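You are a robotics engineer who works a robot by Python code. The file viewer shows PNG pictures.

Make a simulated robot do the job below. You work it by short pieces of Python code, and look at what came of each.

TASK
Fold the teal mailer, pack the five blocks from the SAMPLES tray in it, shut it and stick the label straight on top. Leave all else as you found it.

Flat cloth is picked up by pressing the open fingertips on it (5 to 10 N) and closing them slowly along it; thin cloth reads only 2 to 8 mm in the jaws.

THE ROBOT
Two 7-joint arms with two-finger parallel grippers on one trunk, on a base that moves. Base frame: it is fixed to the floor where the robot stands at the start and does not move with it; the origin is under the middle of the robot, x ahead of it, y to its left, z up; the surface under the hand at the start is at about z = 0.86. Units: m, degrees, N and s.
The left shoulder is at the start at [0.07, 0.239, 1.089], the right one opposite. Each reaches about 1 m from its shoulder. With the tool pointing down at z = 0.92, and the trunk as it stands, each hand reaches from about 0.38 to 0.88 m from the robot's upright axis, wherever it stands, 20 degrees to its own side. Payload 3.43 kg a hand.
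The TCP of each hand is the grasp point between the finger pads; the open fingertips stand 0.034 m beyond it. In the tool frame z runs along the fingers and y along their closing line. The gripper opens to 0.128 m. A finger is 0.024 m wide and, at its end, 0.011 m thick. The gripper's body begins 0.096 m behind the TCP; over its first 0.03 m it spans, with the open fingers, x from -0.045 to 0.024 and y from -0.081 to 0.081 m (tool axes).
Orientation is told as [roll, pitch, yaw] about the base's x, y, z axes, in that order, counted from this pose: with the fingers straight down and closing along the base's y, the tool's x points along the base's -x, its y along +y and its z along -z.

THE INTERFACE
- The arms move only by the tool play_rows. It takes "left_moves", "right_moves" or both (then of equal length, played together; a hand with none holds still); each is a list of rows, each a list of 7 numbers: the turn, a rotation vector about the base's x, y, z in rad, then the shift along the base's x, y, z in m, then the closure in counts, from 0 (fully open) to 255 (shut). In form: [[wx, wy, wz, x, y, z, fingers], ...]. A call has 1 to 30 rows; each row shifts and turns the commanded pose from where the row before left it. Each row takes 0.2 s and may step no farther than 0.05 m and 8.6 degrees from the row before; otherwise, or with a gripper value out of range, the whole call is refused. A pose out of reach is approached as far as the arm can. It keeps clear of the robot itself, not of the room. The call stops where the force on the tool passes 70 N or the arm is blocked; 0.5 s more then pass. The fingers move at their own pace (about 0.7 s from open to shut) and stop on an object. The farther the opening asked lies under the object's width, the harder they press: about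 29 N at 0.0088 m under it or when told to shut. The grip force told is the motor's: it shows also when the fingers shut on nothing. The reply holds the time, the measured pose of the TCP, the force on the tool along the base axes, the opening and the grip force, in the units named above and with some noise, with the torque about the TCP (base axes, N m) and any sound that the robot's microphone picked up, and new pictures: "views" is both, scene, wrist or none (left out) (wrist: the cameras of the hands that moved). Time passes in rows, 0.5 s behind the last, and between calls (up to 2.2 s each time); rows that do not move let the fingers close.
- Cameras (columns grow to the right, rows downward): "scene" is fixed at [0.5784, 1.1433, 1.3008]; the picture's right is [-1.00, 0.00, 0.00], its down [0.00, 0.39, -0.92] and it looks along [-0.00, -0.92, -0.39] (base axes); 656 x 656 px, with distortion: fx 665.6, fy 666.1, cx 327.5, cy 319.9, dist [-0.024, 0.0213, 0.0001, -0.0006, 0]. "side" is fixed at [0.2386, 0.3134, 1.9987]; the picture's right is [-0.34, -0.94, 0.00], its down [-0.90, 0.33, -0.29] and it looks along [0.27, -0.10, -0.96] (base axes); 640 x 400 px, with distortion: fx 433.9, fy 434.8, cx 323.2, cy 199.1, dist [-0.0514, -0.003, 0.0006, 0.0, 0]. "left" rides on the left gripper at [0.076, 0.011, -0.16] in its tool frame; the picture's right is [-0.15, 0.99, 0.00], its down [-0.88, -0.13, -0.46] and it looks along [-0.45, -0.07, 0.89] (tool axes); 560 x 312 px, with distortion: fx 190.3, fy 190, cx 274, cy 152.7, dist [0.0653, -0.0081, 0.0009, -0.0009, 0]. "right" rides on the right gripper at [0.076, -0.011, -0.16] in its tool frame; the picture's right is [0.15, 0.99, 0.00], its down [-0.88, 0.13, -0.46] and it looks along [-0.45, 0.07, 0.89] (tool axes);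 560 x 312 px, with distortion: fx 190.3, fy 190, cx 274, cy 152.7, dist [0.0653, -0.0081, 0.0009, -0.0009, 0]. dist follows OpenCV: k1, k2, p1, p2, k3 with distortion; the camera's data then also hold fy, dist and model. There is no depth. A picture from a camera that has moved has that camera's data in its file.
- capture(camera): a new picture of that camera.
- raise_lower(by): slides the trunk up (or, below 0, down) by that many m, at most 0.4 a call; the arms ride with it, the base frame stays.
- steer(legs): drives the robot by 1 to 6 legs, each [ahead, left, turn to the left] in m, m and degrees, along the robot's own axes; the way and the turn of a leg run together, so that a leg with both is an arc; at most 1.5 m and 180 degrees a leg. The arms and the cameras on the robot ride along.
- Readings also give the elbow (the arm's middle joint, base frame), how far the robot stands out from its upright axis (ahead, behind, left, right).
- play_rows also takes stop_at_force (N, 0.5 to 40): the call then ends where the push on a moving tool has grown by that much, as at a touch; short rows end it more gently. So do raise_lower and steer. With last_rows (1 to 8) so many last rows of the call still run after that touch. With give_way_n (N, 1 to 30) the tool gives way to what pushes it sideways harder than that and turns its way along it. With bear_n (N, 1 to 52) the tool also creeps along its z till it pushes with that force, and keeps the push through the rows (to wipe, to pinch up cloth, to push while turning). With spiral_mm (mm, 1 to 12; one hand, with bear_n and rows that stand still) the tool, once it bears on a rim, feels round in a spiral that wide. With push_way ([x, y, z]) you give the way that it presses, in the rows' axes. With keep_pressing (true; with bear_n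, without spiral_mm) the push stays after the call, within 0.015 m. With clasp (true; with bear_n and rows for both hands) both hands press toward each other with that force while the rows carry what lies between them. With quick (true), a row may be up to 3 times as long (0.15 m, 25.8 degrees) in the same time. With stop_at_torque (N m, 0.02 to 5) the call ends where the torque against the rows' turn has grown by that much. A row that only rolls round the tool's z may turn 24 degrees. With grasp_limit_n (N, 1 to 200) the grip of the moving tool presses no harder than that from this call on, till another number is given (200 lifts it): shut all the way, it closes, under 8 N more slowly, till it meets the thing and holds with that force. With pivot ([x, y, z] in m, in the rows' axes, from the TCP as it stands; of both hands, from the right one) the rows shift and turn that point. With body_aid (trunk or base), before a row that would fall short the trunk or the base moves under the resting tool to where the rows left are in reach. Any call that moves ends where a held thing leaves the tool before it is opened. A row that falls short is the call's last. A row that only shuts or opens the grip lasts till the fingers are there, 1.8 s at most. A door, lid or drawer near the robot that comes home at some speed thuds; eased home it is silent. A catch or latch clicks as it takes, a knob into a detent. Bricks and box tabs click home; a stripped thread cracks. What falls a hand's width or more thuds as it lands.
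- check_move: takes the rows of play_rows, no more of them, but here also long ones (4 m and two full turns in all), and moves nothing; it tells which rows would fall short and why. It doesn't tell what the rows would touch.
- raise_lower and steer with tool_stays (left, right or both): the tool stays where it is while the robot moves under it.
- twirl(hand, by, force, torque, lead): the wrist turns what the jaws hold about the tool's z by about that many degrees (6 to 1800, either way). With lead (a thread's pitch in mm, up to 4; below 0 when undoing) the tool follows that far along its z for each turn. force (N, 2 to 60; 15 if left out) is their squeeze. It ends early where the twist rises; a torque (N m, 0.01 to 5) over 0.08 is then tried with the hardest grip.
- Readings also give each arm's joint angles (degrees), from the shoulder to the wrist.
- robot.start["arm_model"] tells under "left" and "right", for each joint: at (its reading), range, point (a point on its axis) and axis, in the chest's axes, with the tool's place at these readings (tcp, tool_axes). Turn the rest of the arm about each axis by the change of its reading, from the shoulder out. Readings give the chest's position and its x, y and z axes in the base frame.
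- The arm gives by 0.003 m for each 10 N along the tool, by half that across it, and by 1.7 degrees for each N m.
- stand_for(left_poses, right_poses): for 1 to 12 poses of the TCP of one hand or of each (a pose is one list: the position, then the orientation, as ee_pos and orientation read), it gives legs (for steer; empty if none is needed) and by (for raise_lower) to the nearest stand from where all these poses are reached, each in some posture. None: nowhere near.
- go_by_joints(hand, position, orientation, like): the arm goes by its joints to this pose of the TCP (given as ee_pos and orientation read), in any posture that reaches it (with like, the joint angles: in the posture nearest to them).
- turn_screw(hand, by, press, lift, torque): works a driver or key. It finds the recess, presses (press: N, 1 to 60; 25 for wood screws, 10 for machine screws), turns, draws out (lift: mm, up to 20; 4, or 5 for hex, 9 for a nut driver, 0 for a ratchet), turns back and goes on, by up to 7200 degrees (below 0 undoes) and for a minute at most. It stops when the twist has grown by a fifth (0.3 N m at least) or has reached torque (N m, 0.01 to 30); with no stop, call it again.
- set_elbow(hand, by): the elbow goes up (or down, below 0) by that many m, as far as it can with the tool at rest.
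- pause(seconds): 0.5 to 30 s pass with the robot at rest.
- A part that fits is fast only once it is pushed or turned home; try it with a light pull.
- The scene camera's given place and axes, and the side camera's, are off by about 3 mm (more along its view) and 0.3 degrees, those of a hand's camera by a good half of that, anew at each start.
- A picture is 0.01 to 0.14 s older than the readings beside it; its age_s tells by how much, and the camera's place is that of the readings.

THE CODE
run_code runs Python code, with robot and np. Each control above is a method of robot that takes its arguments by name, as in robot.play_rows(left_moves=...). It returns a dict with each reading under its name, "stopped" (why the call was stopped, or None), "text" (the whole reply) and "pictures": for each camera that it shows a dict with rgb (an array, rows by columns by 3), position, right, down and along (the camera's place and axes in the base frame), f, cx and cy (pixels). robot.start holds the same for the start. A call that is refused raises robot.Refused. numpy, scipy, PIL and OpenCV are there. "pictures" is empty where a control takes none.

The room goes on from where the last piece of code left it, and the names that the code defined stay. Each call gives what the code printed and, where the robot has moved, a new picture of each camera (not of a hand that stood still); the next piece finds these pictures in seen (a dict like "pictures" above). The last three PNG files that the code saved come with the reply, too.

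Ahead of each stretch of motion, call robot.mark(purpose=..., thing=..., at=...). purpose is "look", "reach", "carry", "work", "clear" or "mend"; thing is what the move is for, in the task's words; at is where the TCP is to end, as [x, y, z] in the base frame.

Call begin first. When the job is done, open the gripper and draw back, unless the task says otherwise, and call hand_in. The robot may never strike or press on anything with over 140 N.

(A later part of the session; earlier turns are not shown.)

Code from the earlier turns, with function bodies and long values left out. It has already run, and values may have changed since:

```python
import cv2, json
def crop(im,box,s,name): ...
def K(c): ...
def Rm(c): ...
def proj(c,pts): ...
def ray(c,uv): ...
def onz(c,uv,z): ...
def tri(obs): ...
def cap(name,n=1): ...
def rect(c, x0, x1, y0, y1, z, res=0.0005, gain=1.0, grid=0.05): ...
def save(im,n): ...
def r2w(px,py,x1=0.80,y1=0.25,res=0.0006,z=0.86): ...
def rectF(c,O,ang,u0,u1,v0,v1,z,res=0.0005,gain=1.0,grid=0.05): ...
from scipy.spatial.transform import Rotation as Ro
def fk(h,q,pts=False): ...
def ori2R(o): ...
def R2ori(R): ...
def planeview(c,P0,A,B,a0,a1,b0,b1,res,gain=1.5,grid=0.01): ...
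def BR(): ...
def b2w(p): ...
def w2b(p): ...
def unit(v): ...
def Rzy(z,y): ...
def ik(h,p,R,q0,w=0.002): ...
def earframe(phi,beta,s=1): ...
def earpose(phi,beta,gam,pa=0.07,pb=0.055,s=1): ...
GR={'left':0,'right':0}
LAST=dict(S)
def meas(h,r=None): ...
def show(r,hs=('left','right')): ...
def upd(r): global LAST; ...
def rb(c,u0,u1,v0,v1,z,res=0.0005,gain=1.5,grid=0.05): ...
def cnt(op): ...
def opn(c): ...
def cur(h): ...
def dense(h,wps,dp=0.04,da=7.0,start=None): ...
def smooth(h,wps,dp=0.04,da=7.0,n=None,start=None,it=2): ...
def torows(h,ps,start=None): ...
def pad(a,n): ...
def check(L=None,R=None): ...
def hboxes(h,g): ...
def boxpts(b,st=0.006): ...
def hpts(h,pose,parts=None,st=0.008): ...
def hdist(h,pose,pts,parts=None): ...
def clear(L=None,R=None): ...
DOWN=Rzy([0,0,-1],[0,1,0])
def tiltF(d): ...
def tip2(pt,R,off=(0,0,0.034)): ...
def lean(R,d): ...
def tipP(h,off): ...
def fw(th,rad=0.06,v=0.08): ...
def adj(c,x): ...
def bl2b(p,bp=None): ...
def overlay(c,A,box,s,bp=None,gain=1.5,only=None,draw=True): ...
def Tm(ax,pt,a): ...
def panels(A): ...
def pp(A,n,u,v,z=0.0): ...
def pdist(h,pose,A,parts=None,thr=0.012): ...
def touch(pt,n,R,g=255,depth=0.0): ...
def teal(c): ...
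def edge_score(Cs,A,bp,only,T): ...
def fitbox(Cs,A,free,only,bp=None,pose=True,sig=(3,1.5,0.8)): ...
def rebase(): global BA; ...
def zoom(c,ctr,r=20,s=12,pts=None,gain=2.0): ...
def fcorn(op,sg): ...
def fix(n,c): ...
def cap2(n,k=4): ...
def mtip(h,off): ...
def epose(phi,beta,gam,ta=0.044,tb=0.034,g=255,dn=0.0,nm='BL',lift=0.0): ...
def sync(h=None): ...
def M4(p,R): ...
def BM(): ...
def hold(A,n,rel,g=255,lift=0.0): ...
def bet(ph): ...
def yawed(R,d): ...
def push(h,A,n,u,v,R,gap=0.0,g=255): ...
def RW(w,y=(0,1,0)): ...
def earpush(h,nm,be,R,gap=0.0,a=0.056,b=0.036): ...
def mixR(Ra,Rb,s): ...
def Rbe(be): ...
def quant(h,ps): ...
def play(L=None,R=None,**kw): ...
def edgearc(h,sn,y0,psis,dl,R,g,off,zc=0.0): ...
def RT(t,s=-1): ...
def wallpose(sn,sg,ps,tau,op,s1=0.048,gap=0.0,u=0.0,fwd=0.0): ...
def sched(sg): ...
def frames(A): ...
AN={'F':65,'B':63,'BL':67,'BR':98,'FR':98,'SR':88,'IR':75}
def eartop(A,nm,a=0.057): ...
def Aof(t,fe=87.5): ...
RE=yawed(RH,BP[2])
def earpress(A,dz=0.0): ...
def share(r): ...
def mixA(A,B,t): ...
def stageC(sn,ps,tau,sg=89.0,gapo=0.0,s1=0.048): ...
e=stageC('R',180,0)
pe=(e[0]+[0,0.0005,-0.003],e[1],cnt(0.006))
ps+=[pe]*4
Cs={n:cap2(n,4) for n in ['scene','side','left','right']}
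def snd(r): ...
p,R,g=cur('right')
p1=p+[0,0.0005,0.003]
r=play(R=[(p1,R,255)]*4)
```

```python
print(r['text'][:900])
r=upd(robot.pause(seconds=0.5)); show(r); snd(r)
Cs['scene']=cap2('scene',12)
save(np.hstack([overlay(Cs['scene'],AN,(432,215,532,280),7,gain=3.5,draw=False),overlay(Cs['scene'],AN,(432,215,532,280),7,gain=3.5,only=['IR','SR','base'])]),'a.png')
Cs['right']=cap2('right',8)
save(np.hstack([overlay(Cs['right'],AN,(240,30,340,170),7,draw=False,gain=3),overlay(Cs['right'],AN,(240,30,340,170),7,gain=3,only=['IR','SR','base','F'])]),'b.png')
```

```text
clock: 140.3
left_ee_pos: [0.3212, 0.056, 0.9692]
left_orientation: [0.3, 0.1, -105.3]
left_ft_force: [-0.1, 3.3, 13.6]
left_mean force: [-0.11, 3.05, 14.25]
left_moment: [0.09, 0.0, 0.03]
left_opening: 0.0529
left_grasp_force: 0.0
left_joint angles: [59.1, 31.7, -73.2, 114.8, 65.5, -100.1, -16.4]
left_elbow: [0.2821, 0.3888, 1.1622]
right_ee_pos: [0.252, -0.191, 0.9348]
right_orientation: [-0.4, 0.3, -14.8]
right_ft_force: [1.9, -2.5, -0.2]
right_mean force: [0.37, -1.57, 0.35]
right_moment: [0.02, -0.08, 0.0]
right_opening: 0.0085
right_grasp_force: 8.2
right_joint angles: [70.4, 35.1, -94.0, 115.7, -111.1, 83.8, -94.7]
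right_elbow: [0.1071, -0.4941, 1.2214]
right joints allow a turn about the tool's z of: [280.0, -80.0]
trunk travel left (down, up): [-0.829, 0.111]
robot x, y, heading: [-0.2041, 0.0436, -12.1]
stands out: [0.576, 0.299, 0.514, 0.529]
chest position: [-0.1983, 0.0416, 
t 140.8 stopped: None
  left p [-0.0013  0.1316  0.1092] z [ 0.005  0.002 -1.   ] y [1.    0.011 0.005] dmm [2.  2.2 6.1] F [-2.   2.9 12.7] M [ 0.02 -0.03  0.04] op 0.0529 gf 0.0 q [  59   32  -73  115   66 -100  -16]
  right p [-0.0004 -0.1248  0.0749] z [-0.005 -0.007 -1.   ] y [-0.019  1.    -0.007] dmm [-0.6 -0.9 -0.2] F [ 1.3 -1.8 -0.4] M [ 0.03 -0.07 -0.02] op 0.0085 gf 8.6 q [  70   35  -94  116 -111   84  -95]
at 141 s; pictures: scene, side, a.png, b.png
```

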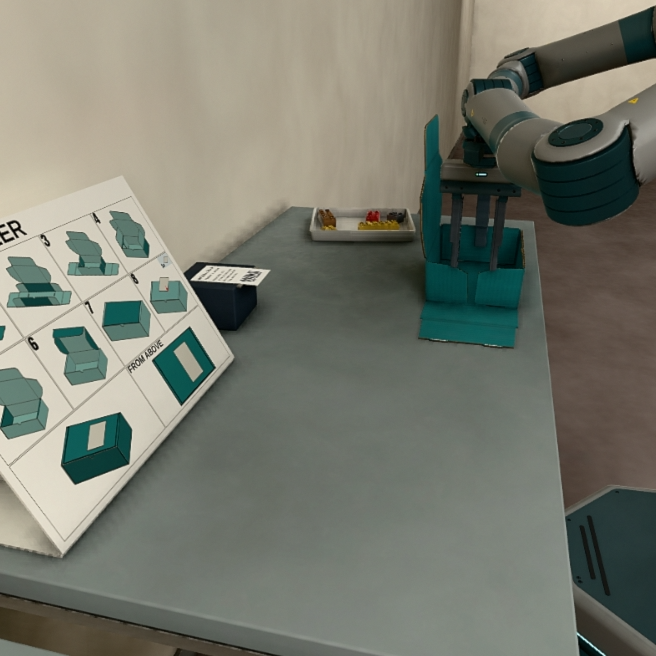

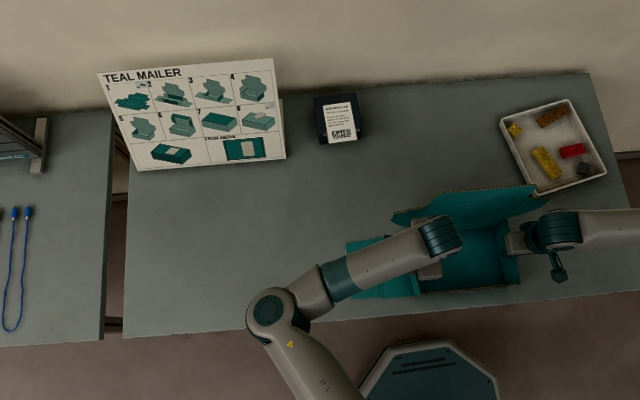

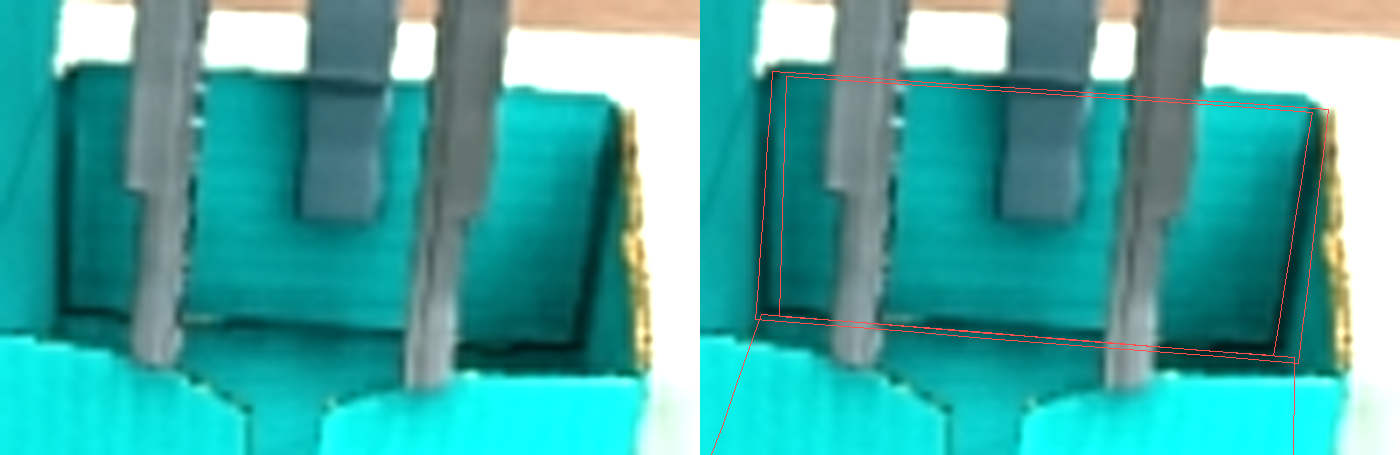

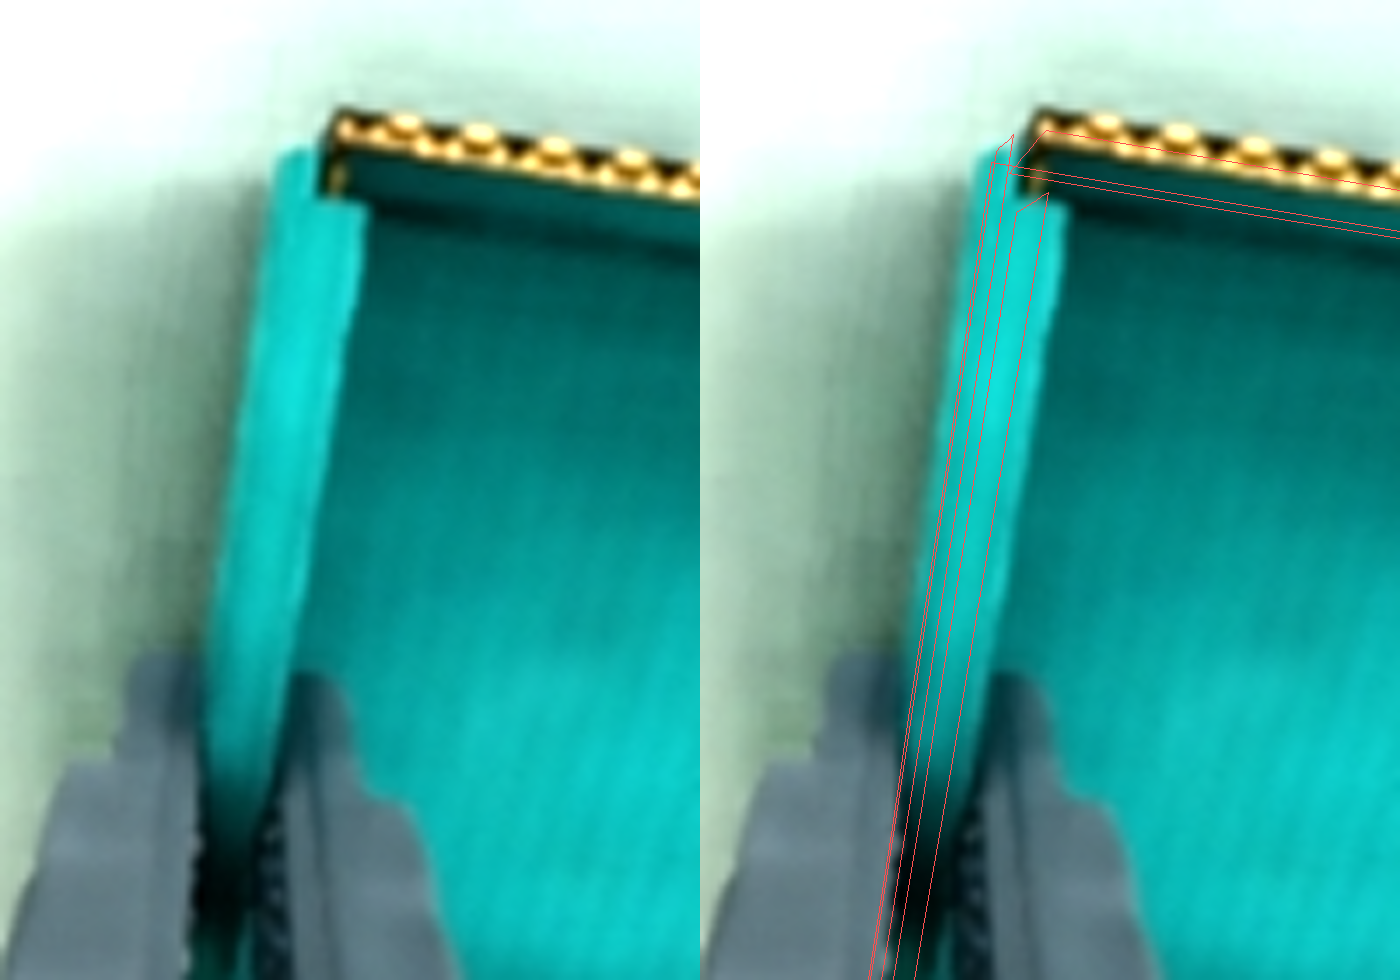

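```python
import linecache
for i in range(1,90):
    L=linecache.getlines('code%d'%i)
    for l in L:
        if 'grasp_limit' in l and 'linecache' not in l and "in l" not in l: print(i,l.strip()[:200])
print(GR, quant('right',[(p1,R,255)]*2)[0][2], torows('right',[(p1,R,255)]))
print(robot.start['text'][:1500])
```

```text
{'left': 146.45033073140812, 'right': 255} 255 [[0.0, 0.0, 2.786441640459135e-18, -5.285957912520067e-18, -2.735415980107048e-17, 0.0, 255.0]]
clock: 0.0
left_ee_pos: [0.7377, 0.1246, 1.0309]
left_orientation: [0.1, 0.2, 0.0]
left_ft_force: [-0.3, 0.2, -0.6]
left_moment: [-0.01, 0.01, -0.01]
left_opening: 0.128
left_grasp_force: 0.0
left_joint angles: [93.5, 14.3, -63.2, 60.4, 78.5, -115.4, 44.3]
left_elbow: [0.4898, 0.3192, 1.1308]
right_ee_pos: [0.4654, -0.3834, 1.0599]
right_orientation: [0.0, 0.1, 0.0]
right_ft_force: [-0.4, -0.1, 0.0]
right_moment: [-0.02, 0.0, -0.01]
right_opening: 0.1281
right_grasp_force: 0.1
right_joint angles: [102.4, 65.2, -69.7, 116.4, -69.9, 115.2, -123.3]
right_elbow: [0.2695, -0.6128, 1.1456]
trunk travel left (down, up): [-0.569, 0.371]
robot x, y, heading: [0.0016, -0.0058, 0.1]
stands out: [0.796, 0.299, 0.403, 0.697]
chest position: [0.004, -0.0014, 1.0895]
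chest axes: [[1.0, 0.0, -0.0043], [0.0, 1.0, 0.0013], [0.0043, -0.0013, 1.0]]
at 141 s; pictures: none, as the robot has not moved
```

```python
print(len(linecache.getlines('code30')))
p,R,g=cur('right')
ps=[(p+[0,-0.0005,0],R,255)]*3+[(p+[0,-0.0005,-0.002*i],R,255) for i in range(1,7)]; ps+=[ps[-1]]*2
robot.mark(purpose='work',thing='right inner wall of the mailer (tabs into slots)',at=list(map(float,b2w(ps[-1][0]))))
r=play(R=ps,grasp_limit_n=18); snd(r); print(r['right_mean force'])
Cs['scene']=cap2('scene',12)
save(np.hstack([overlay(Cs['scene'],AN,(432,215,532,280),7,gain=3.5,draw=False),overlay(Cs['scene'],AN,(432,215,532,280),7,gain=3.5,only=['IR','SR','base'])]),'a.png')
```

```text
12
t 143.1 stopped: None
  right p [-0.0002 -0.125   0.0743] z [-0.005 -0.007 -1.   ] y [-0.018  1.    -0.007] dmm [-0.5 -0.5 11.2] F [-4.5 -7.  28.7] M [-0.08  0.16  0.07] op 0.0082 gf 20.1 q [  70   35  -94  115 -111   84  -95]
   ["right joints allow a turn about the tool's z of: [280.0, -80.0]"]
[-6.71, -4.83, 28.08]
at 143 s; pictures: scene, side, a.png
```

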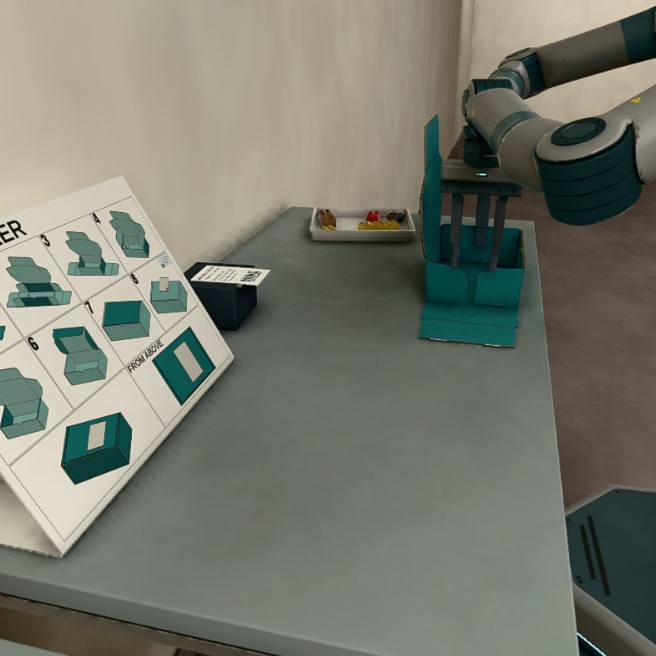

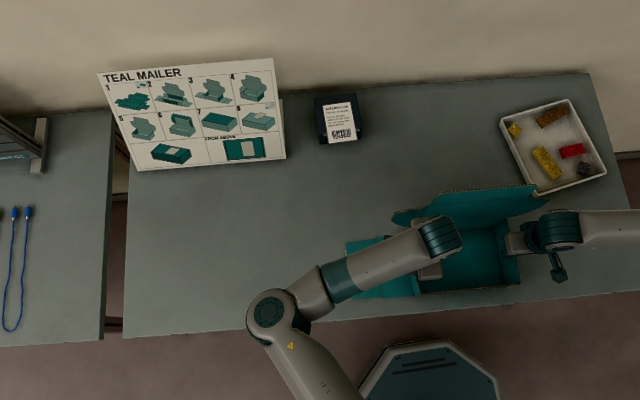

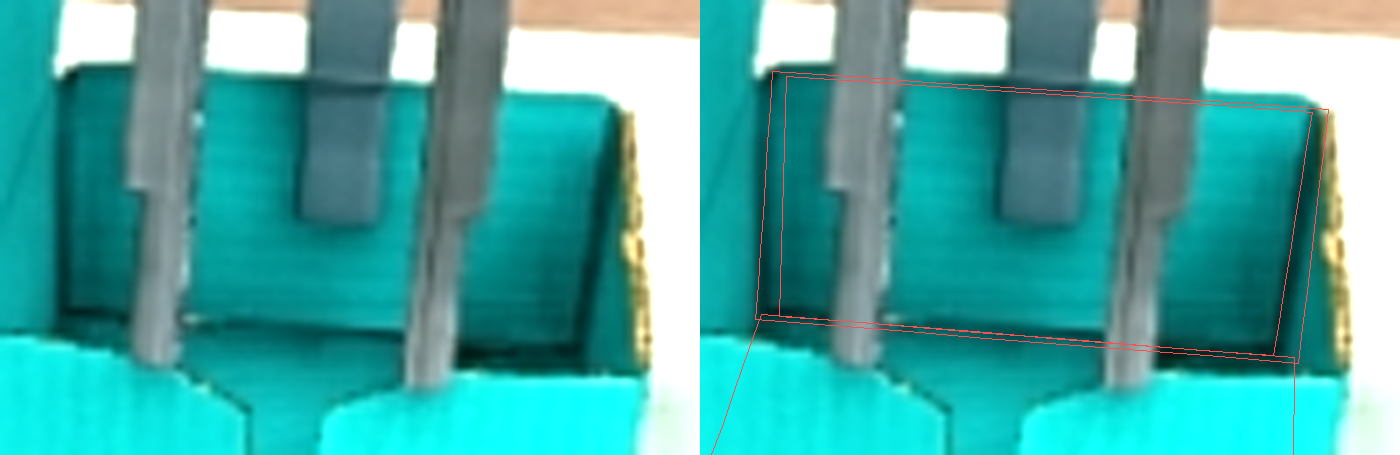

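```python
p,R,g=cur('right')
ps=[(p+[0.0,0.0005,-0.0025*i],R,255) for i in range(0,7)]; ps+=[ps[-1]]*2
robot.mark(purpose='work',thing='right inner wall of the mailer (tabs into slots)',at=list(map(float,b2w(ps[-1][0]+[0,0,0.008]))))
r=play(R=ps,grasp_limit_n=12); snd(r); print(r['right_mean force']); show(r,['left'])
Cs['scene']=cap2('scene',12)
save(np.hstack([overlay(Cs['scene'],AN,(432,215,532,280),7,gain=3.5,draw=False),overlay(Cs['scene'],AN,(432,215,532,280),7,gain=3.5,only=['IR','SR','base'])]),'a.png')
```

```text
t 145.2 stopped: None
  right p [-0.0002 -0.1243  0.056 ] z [ 0.002 -0.003 -1.   ] y [-0.018  1.    -0.003] dmm [-0.5 -0.3  7.9] F [-0.2 -0.9 15.7] M [-0.01  0.01  0.11] op 0.0091 gf 11.6 q [  69   35  -95  114 -113   82  -95]
   ["right joints allow a turn about the tool's z of: [290.0, -80.0]"]
[-0.37, -2.95, 16.59]
t 145.2 stopped: None
  left p [-0.0015  0.1302  0.1098] z [ 0.005  0.002 -1.   ] y [1.    0.009 0.005] dmm [1.8 0.8 6.7] F [ 0.3  1.  12.9] M [-0.04  0.02  0.01] op 0.0544 gf 0.1 q [  59   32  -73  115   66 -100  -17]
   ["right joints allow a turn about the tool's z of: [290.0, -80.0]"]
at 145 s; pictures: scene, right, side, a.png
```

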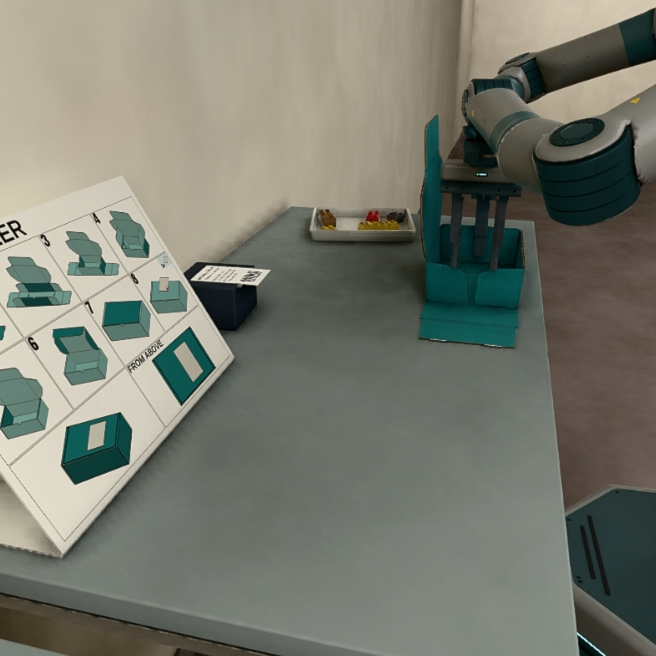

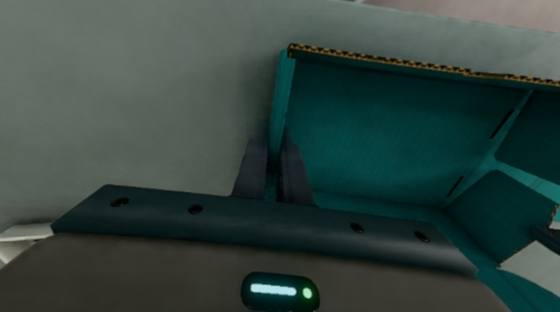

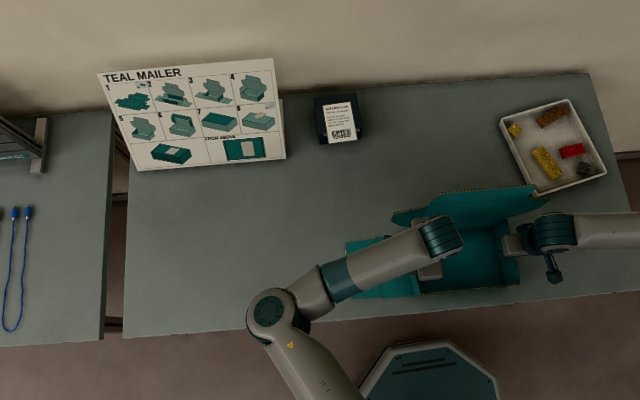

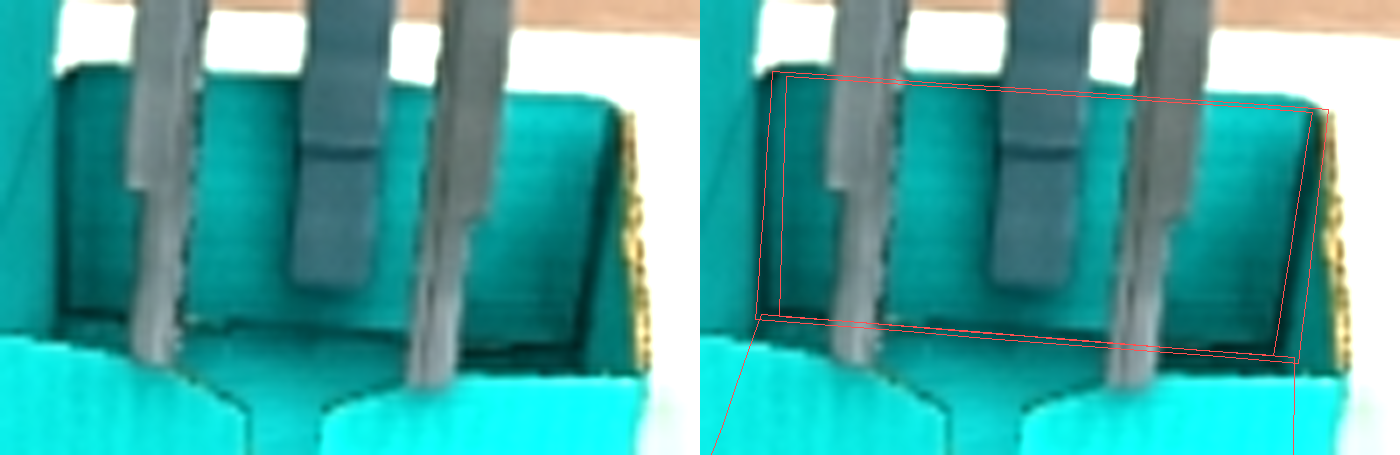

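```python
c=cap2('scene',40)
im=c['fl']
pR,RR=meas('right'); op=LAST['right_opening']
for nm,off in (('tip outer face bottom',[0,op/2+0.011,0.034]),('step',[0,op/2+0.017,-0.010])):
    print(nm,proj(c,(pR+RR@np.array(off))[None]).round(2))
for u in (0.068,0.04,0.0,-0.015,-0.04,-0.065):
    q=[proj(c,b2w(bl2b(np.array([[u,-0.1175,z]]))))[0].round(2) for z in (0.003,0.0045,0.008,0.081)]
    x=int(round(q[0][0])); y=int(round(q[0][1]))
    print(u,q,'\n   rows',y-6,'..',im[y-6:y+5,x,1].round(0))
q=proj(c,(pR+RR@np.array([0,op/2+0.011,0.034]))[None])[0]; x,y=int(round(q[0])),int(round(q[1])); print('finger rows',y-4,im[y-4:y+5,x,0].round(0))
g=im[245:275,436:522,1]; g=np.clip((g-g.min())/(np.percentile(g,70)-g.min())*255,0,255).astype(np.uint8)
save(cv2.resize(g,None,fx=14,fy=14,interpolation=cv2.INTER_CUBIC),'a.png')
```

```text
tip outer face bottom [[478.4  256.43]]
step [[480.2  236.69]]
0.068 [array([445.07, 260.95]), array([445.12, 260.28]), array([445.24, 258.7 ]), array([447.66, 225.11])] 
   rows 255 .. [23. 23. 23. 22. 14. 18. 29. 31. 28. 34. 65.]
0.04 [array([458.4 , 262.02]), array([458.46, 261.35]), array([458.59, 259.76]), array([461.3 , 226.04])] 
   rows 256 .. [32. 27. 28. 28. 34. 25. 28. 30. 36. 35. 38.]
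0.0 [array([477.65, 263.57]), array([477.71, 262.89]), array([477.86, 261.3 ]), array([480.99, 227.38])] 
   rows 258 .. [26. 29. 30. 24. 22. 26. 32. 35. 37. 40. 43.]
-0.015 [array([484.93, 264.16]), array([485.  , 263.47]), array([485.15, 261.88]), array([488.44, 227.89])] 
   rows 258 .. [39. 42. 42. 41. 23. 23. 31. 32. 35. 38. 40.]
-0.04 [array([497.14, 265.14]), array([497.21, 264.45]), array([497.38, 262.85]), array([500.93, 228.75])] 
   rows 259 .. [46. 42. 39. 36. 33. 35. 30. 31. 28. 43. 60.]
-0.065 [array([509.45, 266.13]), array([509.52, 265.44]), array([509.7 , 263.84]), array([513.53, 229.61])] 
   rows 260 .. [24. 26. 27. 27. 13. 16. 20. 18. 29. 76. 78.]
finger rows 252 [17. 16. 15.  9.  2.  0.  0.  2.  3.]
at 145 s; pictures: a.png
```

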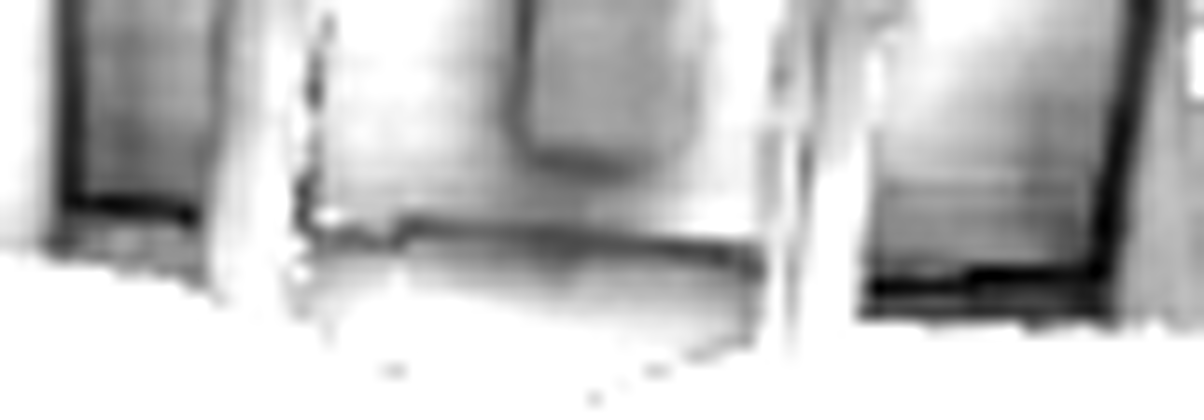

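```python
AN.update({'SR':90,'IR':180})
mR=(w2b(meas('right')[0]),BR().T@meas('right')[1],cnt(0.009))
PR=hpts('right',mR,st=0.008)
def tiltaz(R,th,az):
    # lean the hand by th toward azimuth az (0:+v, 90:-u)
    d=np.array([-np.sin(np.radians(az)),np.cos(np.radians(az)),0]); ax=np.cross([0,0,1],d)
    return Ro.from_rotvec(ax*np.radians(th)).as_matrix()@R
res=[]
for th in range(25,66,5):
  for az in range(0,91,15):
    for yw in range(-90,91,15):
      for u in (-0.055,-0.04):
        R=tiltaz(Ro.from_euler('z',yw,degrees=True).as_matrix()@RE,th,az)
        tip=np.array([u,-0.1185,0.088]); pose=(tip-0.034*R[:,2],R,255)
        d=hdist('left',pose,PR)[0]
        if d<0.012: continue
        pd=pdist('left',pose,AN,['body','wrist','cam','fin+','fin-'],0.012)
        if pd: continue
        res.append((th,az,yw,u,round(d,3),round(np.degrees(Ro.from_matrix(R@RE.T).magnitude())),round(np.degrees(Ro.from_matrix(R@DOWN.T).magnitude()))))
res.sort(key=lambda x:(x[0],x[5]+x[6]))
for x in res[:40]: print(x)
```

```text
(35, 45, 30, -0.055, 0.012, 46, 68)
(35, 90, -90, -0.055, 0.012, 95, 179)
(40, 45, 45, -0.055, 0.019, 60, 59)
(40, 60, 45, -0.055, 0.015, 60, 59)
(40, 45, 30, -0.055, 0.019, 50, 70)
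(40, 45, 30, -0.04, 0.012, 50, 70)
(40, 60, 30, -0.055, 0.015, 50, 70)
(40, 45, 15, -0.055, 0.019, 43, 83)
(40, 45, 15, -0.04, 0.012, 43, 83)
(40, 90, -75, -0.055, 0.015, 84, 165)
(40, 15, -90, -0.055, 0.016, 97, 179)
(40, 60, -90, -0.055, 0.014, 97, 179)
(40, 75, -90, -0.055, 0.021, 97, 179)
(40, 90, -90, -0.055, 0.023, 97, 179)
(45, 30, 45, -0.055, 0.021, 63, 62)
(45, 45, 45, -0.055, 0.028, 63, 62)
(45, 45, 45, -0.04, 0.014, 63, 62)
(45, 60, 45, -0.055, 0.026, 63, 62)
(45, 60, 45, -0.04, 0.014, 63, 62)
(45, 75, 45, -0.055, 0.017, 63, 62)
(45, 15, 60, -0.055, 0.013, 74, 53)
(45, 30, 60, -0.055, 0.017, 74, 53)
(45, 45, 30, -0.055, 0.024, 54, 73)
(45, 45, 30, -0.04, 0.014, 54, 73)
(45, 45, 60, -0.055, 0.022, 74, 53)
(45, 60, 30, -0.055, 0.025, 54, 73)
(45, 60, 30, -0.04, 0.015, 54, 73)
(45, 60, 60, -0.055, 0.023, 74, 53)
(45, 75, 60, -0.055, 0.02, 74, 53)
(45, 90, 60, -0.055, 0.012, 74, 53)
(45, 45, 15, -0.055, 0.027, 47, 85)
(45, 45, 15, -0.04, 0.016, 47, 85)
(45, 60, 15, -0.055, 0.021, 47, 85)
(45, 60, 15, -0.04, 0.015, 47, 85)
(45, 15, 75, -0.055, 0.013, 86, 47)
(45, 30, 75, -0.055, 0.013, 86, 47)
(45, 30, 75, -0.04, 0.013, 86, 47)
(45, 60, 75, -0.055, 0.017, 86, 47)
(45, 75, 75, -0.055, 0.019, 86, 47)
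(45, 90, 75, -0.055, 0.016, 86, 47)
at 145 s; pictures: none, as the robot has not moved
```

```python
RP=tiltaz(yawed(RE,55),45,55)
lowx=0.012 if RP[2,0]<0 else -0.012
def toppress(R,u,v,z):
    lowx=0.012 if R[2,0]<0 else -0.012
    return np.array([u,v,z])-R@np.array([lowx,0,0.034])
pT=toppress(RP,-0.048,-0.1215,0.084)
p,R,g=cur('left')
wps=[(p+[0,0,0.024],R,g),(np.array([-0.03,0.06,0.145]),mixR(RE,RP,0.4) if 0 else Ro.from_rotvec(0.35*Ro.from_matrix(RP@RE.T).as_rotvec()).as_matrix()@RE,210),(pT+[-0.003,0.02,0.022],RP,255),(pT+[0,0,0.006],RP,255)]
psL=smooth('left',wps,dp=0.035)
print(len(psL),pT)
for q in psL: print(q[0].round(3),round(q[2]),hdist('left',q,PR),pdist('left',q,AN,thr=0.012))
check(psL)
```

```text
11 [-0.06064759 -0.11243952  0.11652608]
[-0.008  0.118  0.13 ] 157 (0.1204, 'body') {}
[-0.015  0.098  0.135] 175 (0.1083, 'body') {}
[-0.023  0.078  0.14 ] 193 (0.098, 'body') {}
[-0.03   0.058  0.144] 211 (0.0839, 'tip-') {}
[-0.036  0.035  0.144] 217 (0.0616, 'tip-') {}
[-0.041  0.012  0.143] 224 (0.0418, 'tip-') {}
[-0.046 -0.012  0.142] 231 (0.0256, 'tip-') {}
[-0.051 -0.035  0.141] 238 (0.0127, 'tip+') {}
[-0.056 -0.058  0.14 ] 245 (0.0147, 'tip+') {}
[-0.061 -0.083  0.138] 252 (0.0179, 'tip+') {}
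[-0.061 -0.112  0.123] 255 (0.0091, 'body') {'SR': (0.0096, 'tip-'), 'IR': (0.0095, 'tip+')}
check(11): every row is in reach
at 145 s; pictures: scene, side
```

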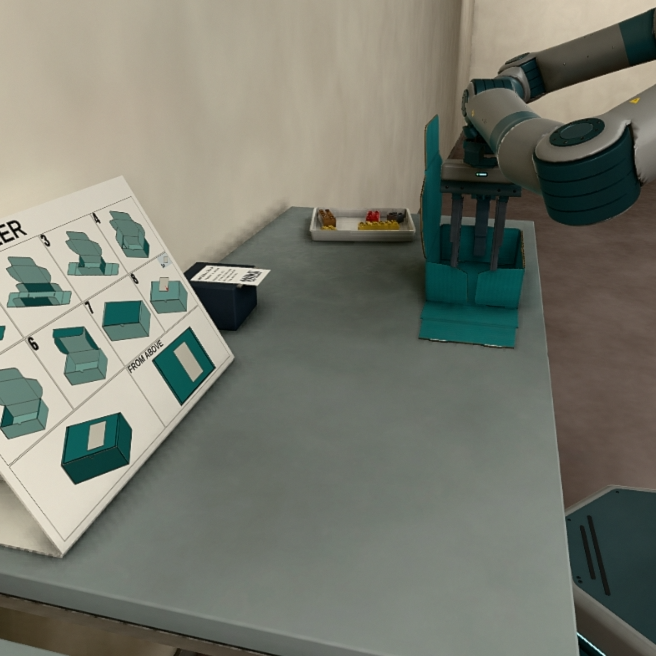

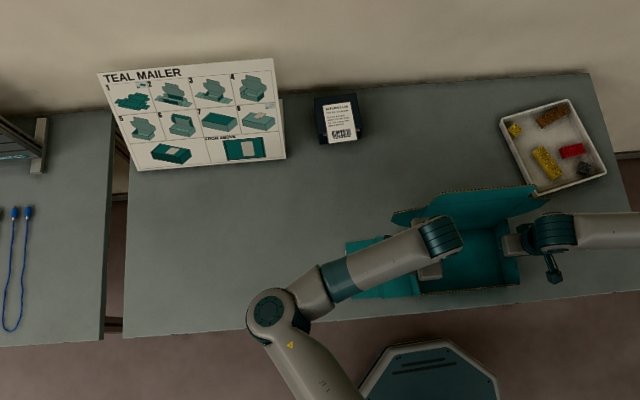

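```python
RP=tiltaz(yawed(RE,50),52,50)
pT=toppress(RP,-0.052,-0.1215,0.084)
p,R,g=cur('left')
first=[(p+[0,0,0.02],R,g)]
mid=Ro.from_rotvec(0.45*Ro.from_matrix(RP@RE.T).as_rotvec()).as_matrix()@RE
wps=[(p+[-0.005,-0.01,0.032],R,g),(np.array([-0.045,0.04,0.142]),mid,215),(pT+[-0.004,0.025,0.016],RP,255),(pT+[0,0,0.006],RP,255)]
psL=first+smooth('left',wps,dp=0.035,start=first[0])
dm=min(hdist('left',q,PR)[0] for q in psL); print(len(psL),pT,dm,[pdist('left',q,AN,thr=0.009) for q in psL])
assert dm>0.016
robot.mark(purpose='reach',thing='top of the right inner wall of the mailer',at=list(map(float,b2w(pT))))
r=play(L=psL+[psL[-1]]); show(r,['right']); snd(r)
Cs={n:cap2(n,4) for n in ['scene','side','left','right']}
save(np.hstack([overlay(Cs['scene'],AN,(410,180,540,320),5,gain=2.5,draw=False),overlay(Cs['scene'],AN,(410,180,540,320),5)]),'a.png')
save(np.vstack([overlay(Cs['left'],AN,(140,20,420,180),4,draw=False,gain=2),overlay(Cs['right'],AN,(140,0,420,160),4,draw=False,gain=2)]),'b.png')
```

```text
12 [-0.06675751 -0.10889826  0.1143877 ] 0.0202 [{}, {}, {}, {}, {}, {}, {}, {}, {}, {}, {}, {}]
t 148.2 stopped: None
  left p [-0.066  -0.1069  0.1202] z [ 0.608 -0.5   -0.617] y [ 0.632  0.775 -0.005] dmm [ 0.7  2.  -0.2] F [0.2 0.3 0. ] M [0.04 0.   0.03] op 0.0 gf 22.0 q [ 26  14 -71 131   0 -81  38]
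   ["left joints allow a turn about the tool's z of: [310.0, -100.0]"]
t 148.2 stopped: None
  right p [ 0.0012 -0.1228  0.0544] z [ 0.    -0.003 -1.   ] y [-0.018  1.    -0.003] dmm [1.  1.1 6.3] F [ 0.5 -3.1 14.8] M [0.04 0.02 0.06] op 0.0085 gf 11.3 q [  69   35  -95  114 -113   82  -96]
   ["left joints allow a turn about the tool's z of: [310.0, -100.0]"]
at 148 s; pictures: scene, left, side, a.png, b.png
```

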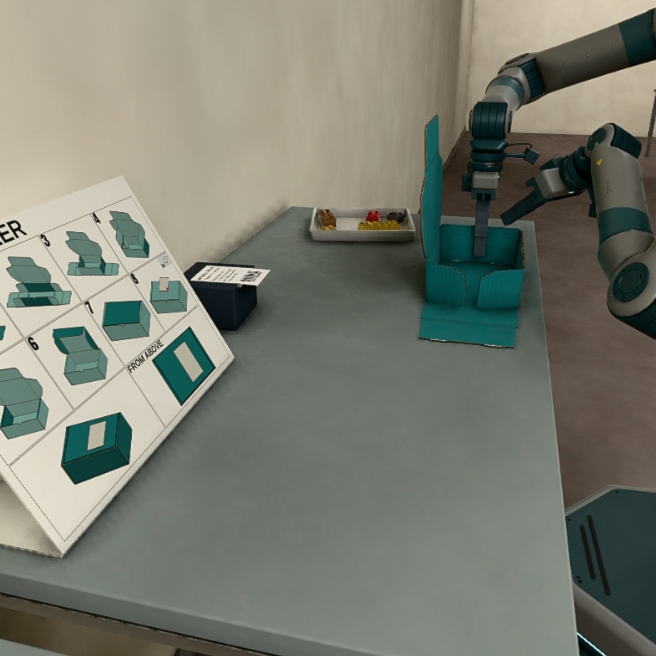

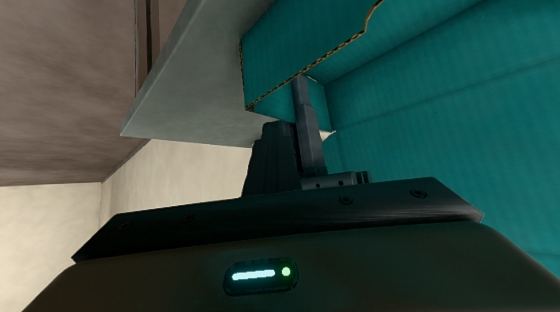

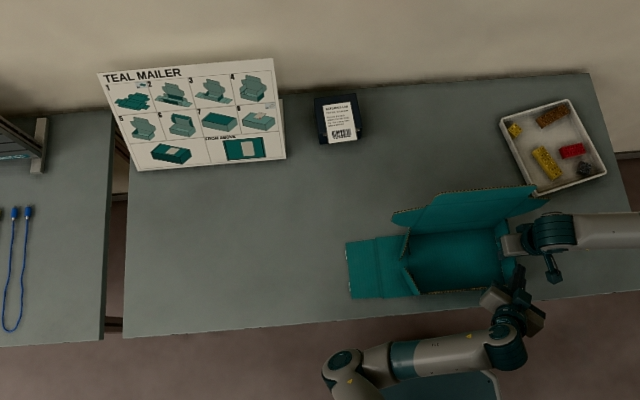

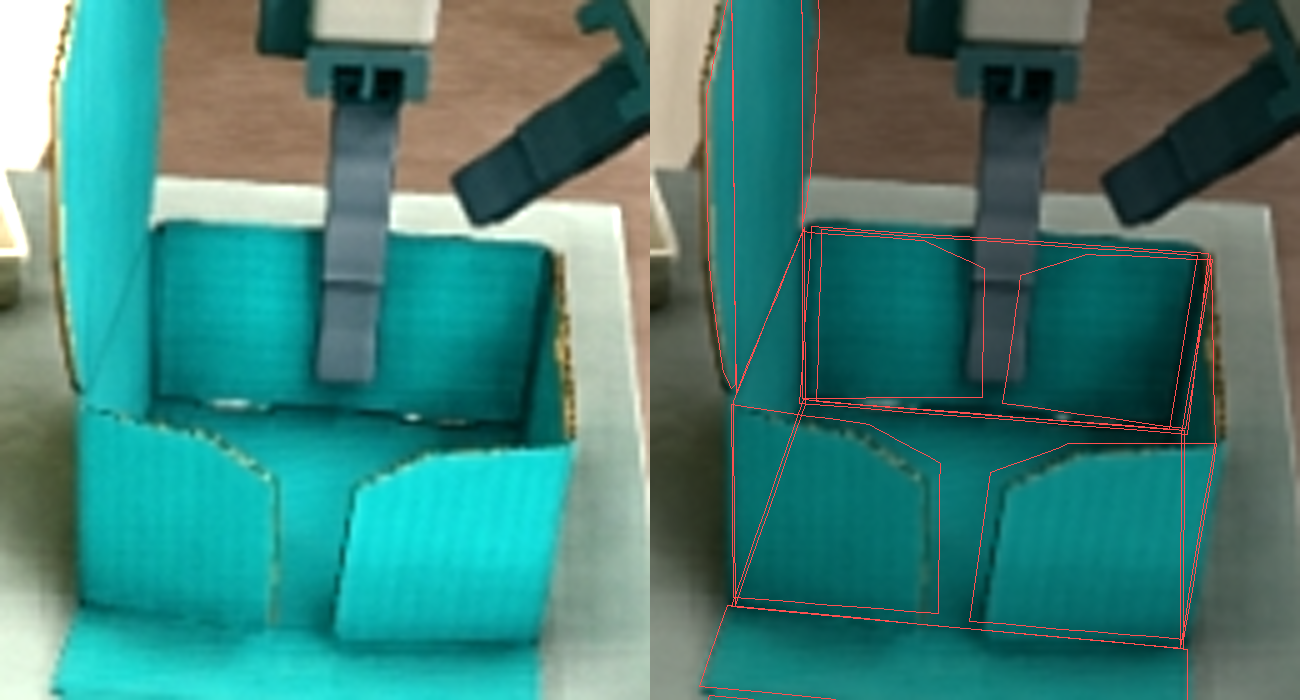

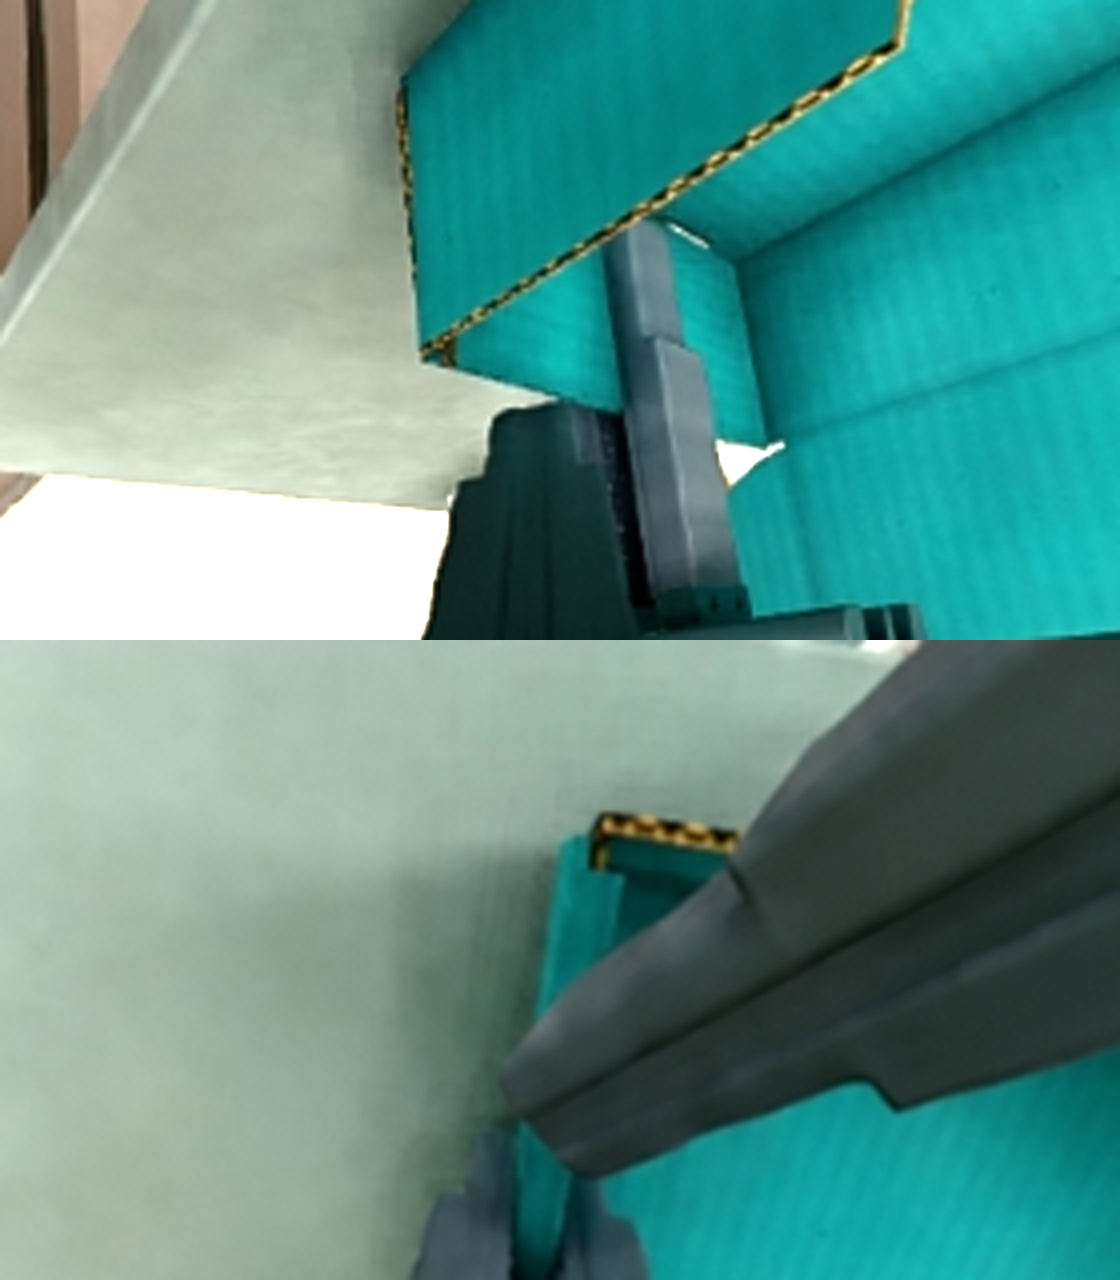

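```python
p,R,g=cur('left')
ps=[(p+[0,-0.001,-0.004*i],R,255) for i in range(1,7)]
robot.mark(purpose='work',thing='top of the right inner wall of the mailer (tabs into slots)',at=list(map(float,b2w(pT+[0,0,-0.003]))))
r=play(L=ps,stop_at_force=30); show(r,['right']); snd(r); print(r['text'][:300])
Cs={n:cap2(n,4) for n in ['scene','side','left','right']}
save(np.hstack([overlay(Cs['scene'],AN,(410,180,540,320),5,gain=2.5,draw=False),overlay(Cs['scene'],AN,(410,180,540,320),5)]),'a.png')
save(np.vstack([overlay(Cs['left'],AN,(140,20,420,180),4,draw=False,gain=2),overlay(Cs['right'],AN,(140,0,420,160),4,draw=False,gain=2)]),'b.png')
```

```text
t 149.8 stopped: None
  left p [-0.0668 -0.1082  0.111 ] z [ 0.621 -0.512 -0.593] y [ 0.631  0.775 -0.007] dmm [-0.   1.7 14.6] F [-0.4  2.7 27.2] M [-0.28 -0.4   0.02] op 0.0 gf 21.7 q [ 25  15 -71 130  -2 -77  38]
   ["left joints allow a turn about the tool's z of: [310.0, -100.0]"]
t 149.8 stopped: None
  right p [-0.0004 -0.1239  0.0522] z [ 0.    -0.005 -1.   ] y [-0.018  1.    -0.005] dmm [-0.6  0.1  4.1] F [ 2.6 -2.3  8.9] M [-0.01 -0.12  0.03] op 0.0093 gf 13.2 q [  68   35  -95  114 -113   82  -96]
   ["left joints allow a turn about the tool's z of: [310.0, -100.0]"]
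clock: 149.8
left_ee_pos: [0.1925, -0.1568, 0.971]
left_orientation: [-0.7, -53.6, -54.5]
left_ft_force: [0.4, 2.7, 27.2]
left_moment: [-0.38, -0.31, 0.02]
left_opening: 0.0
left_grasp_force: 21.7
left_joint angles: [24.6, 15.3, -71.4, 129.6, -2.1, -77.0, 38.5]
left_elbow: [0.112, 0.3054, 0.9702]
ri
at 150 s; pictures: scene, left, side, a.png, b.png
```

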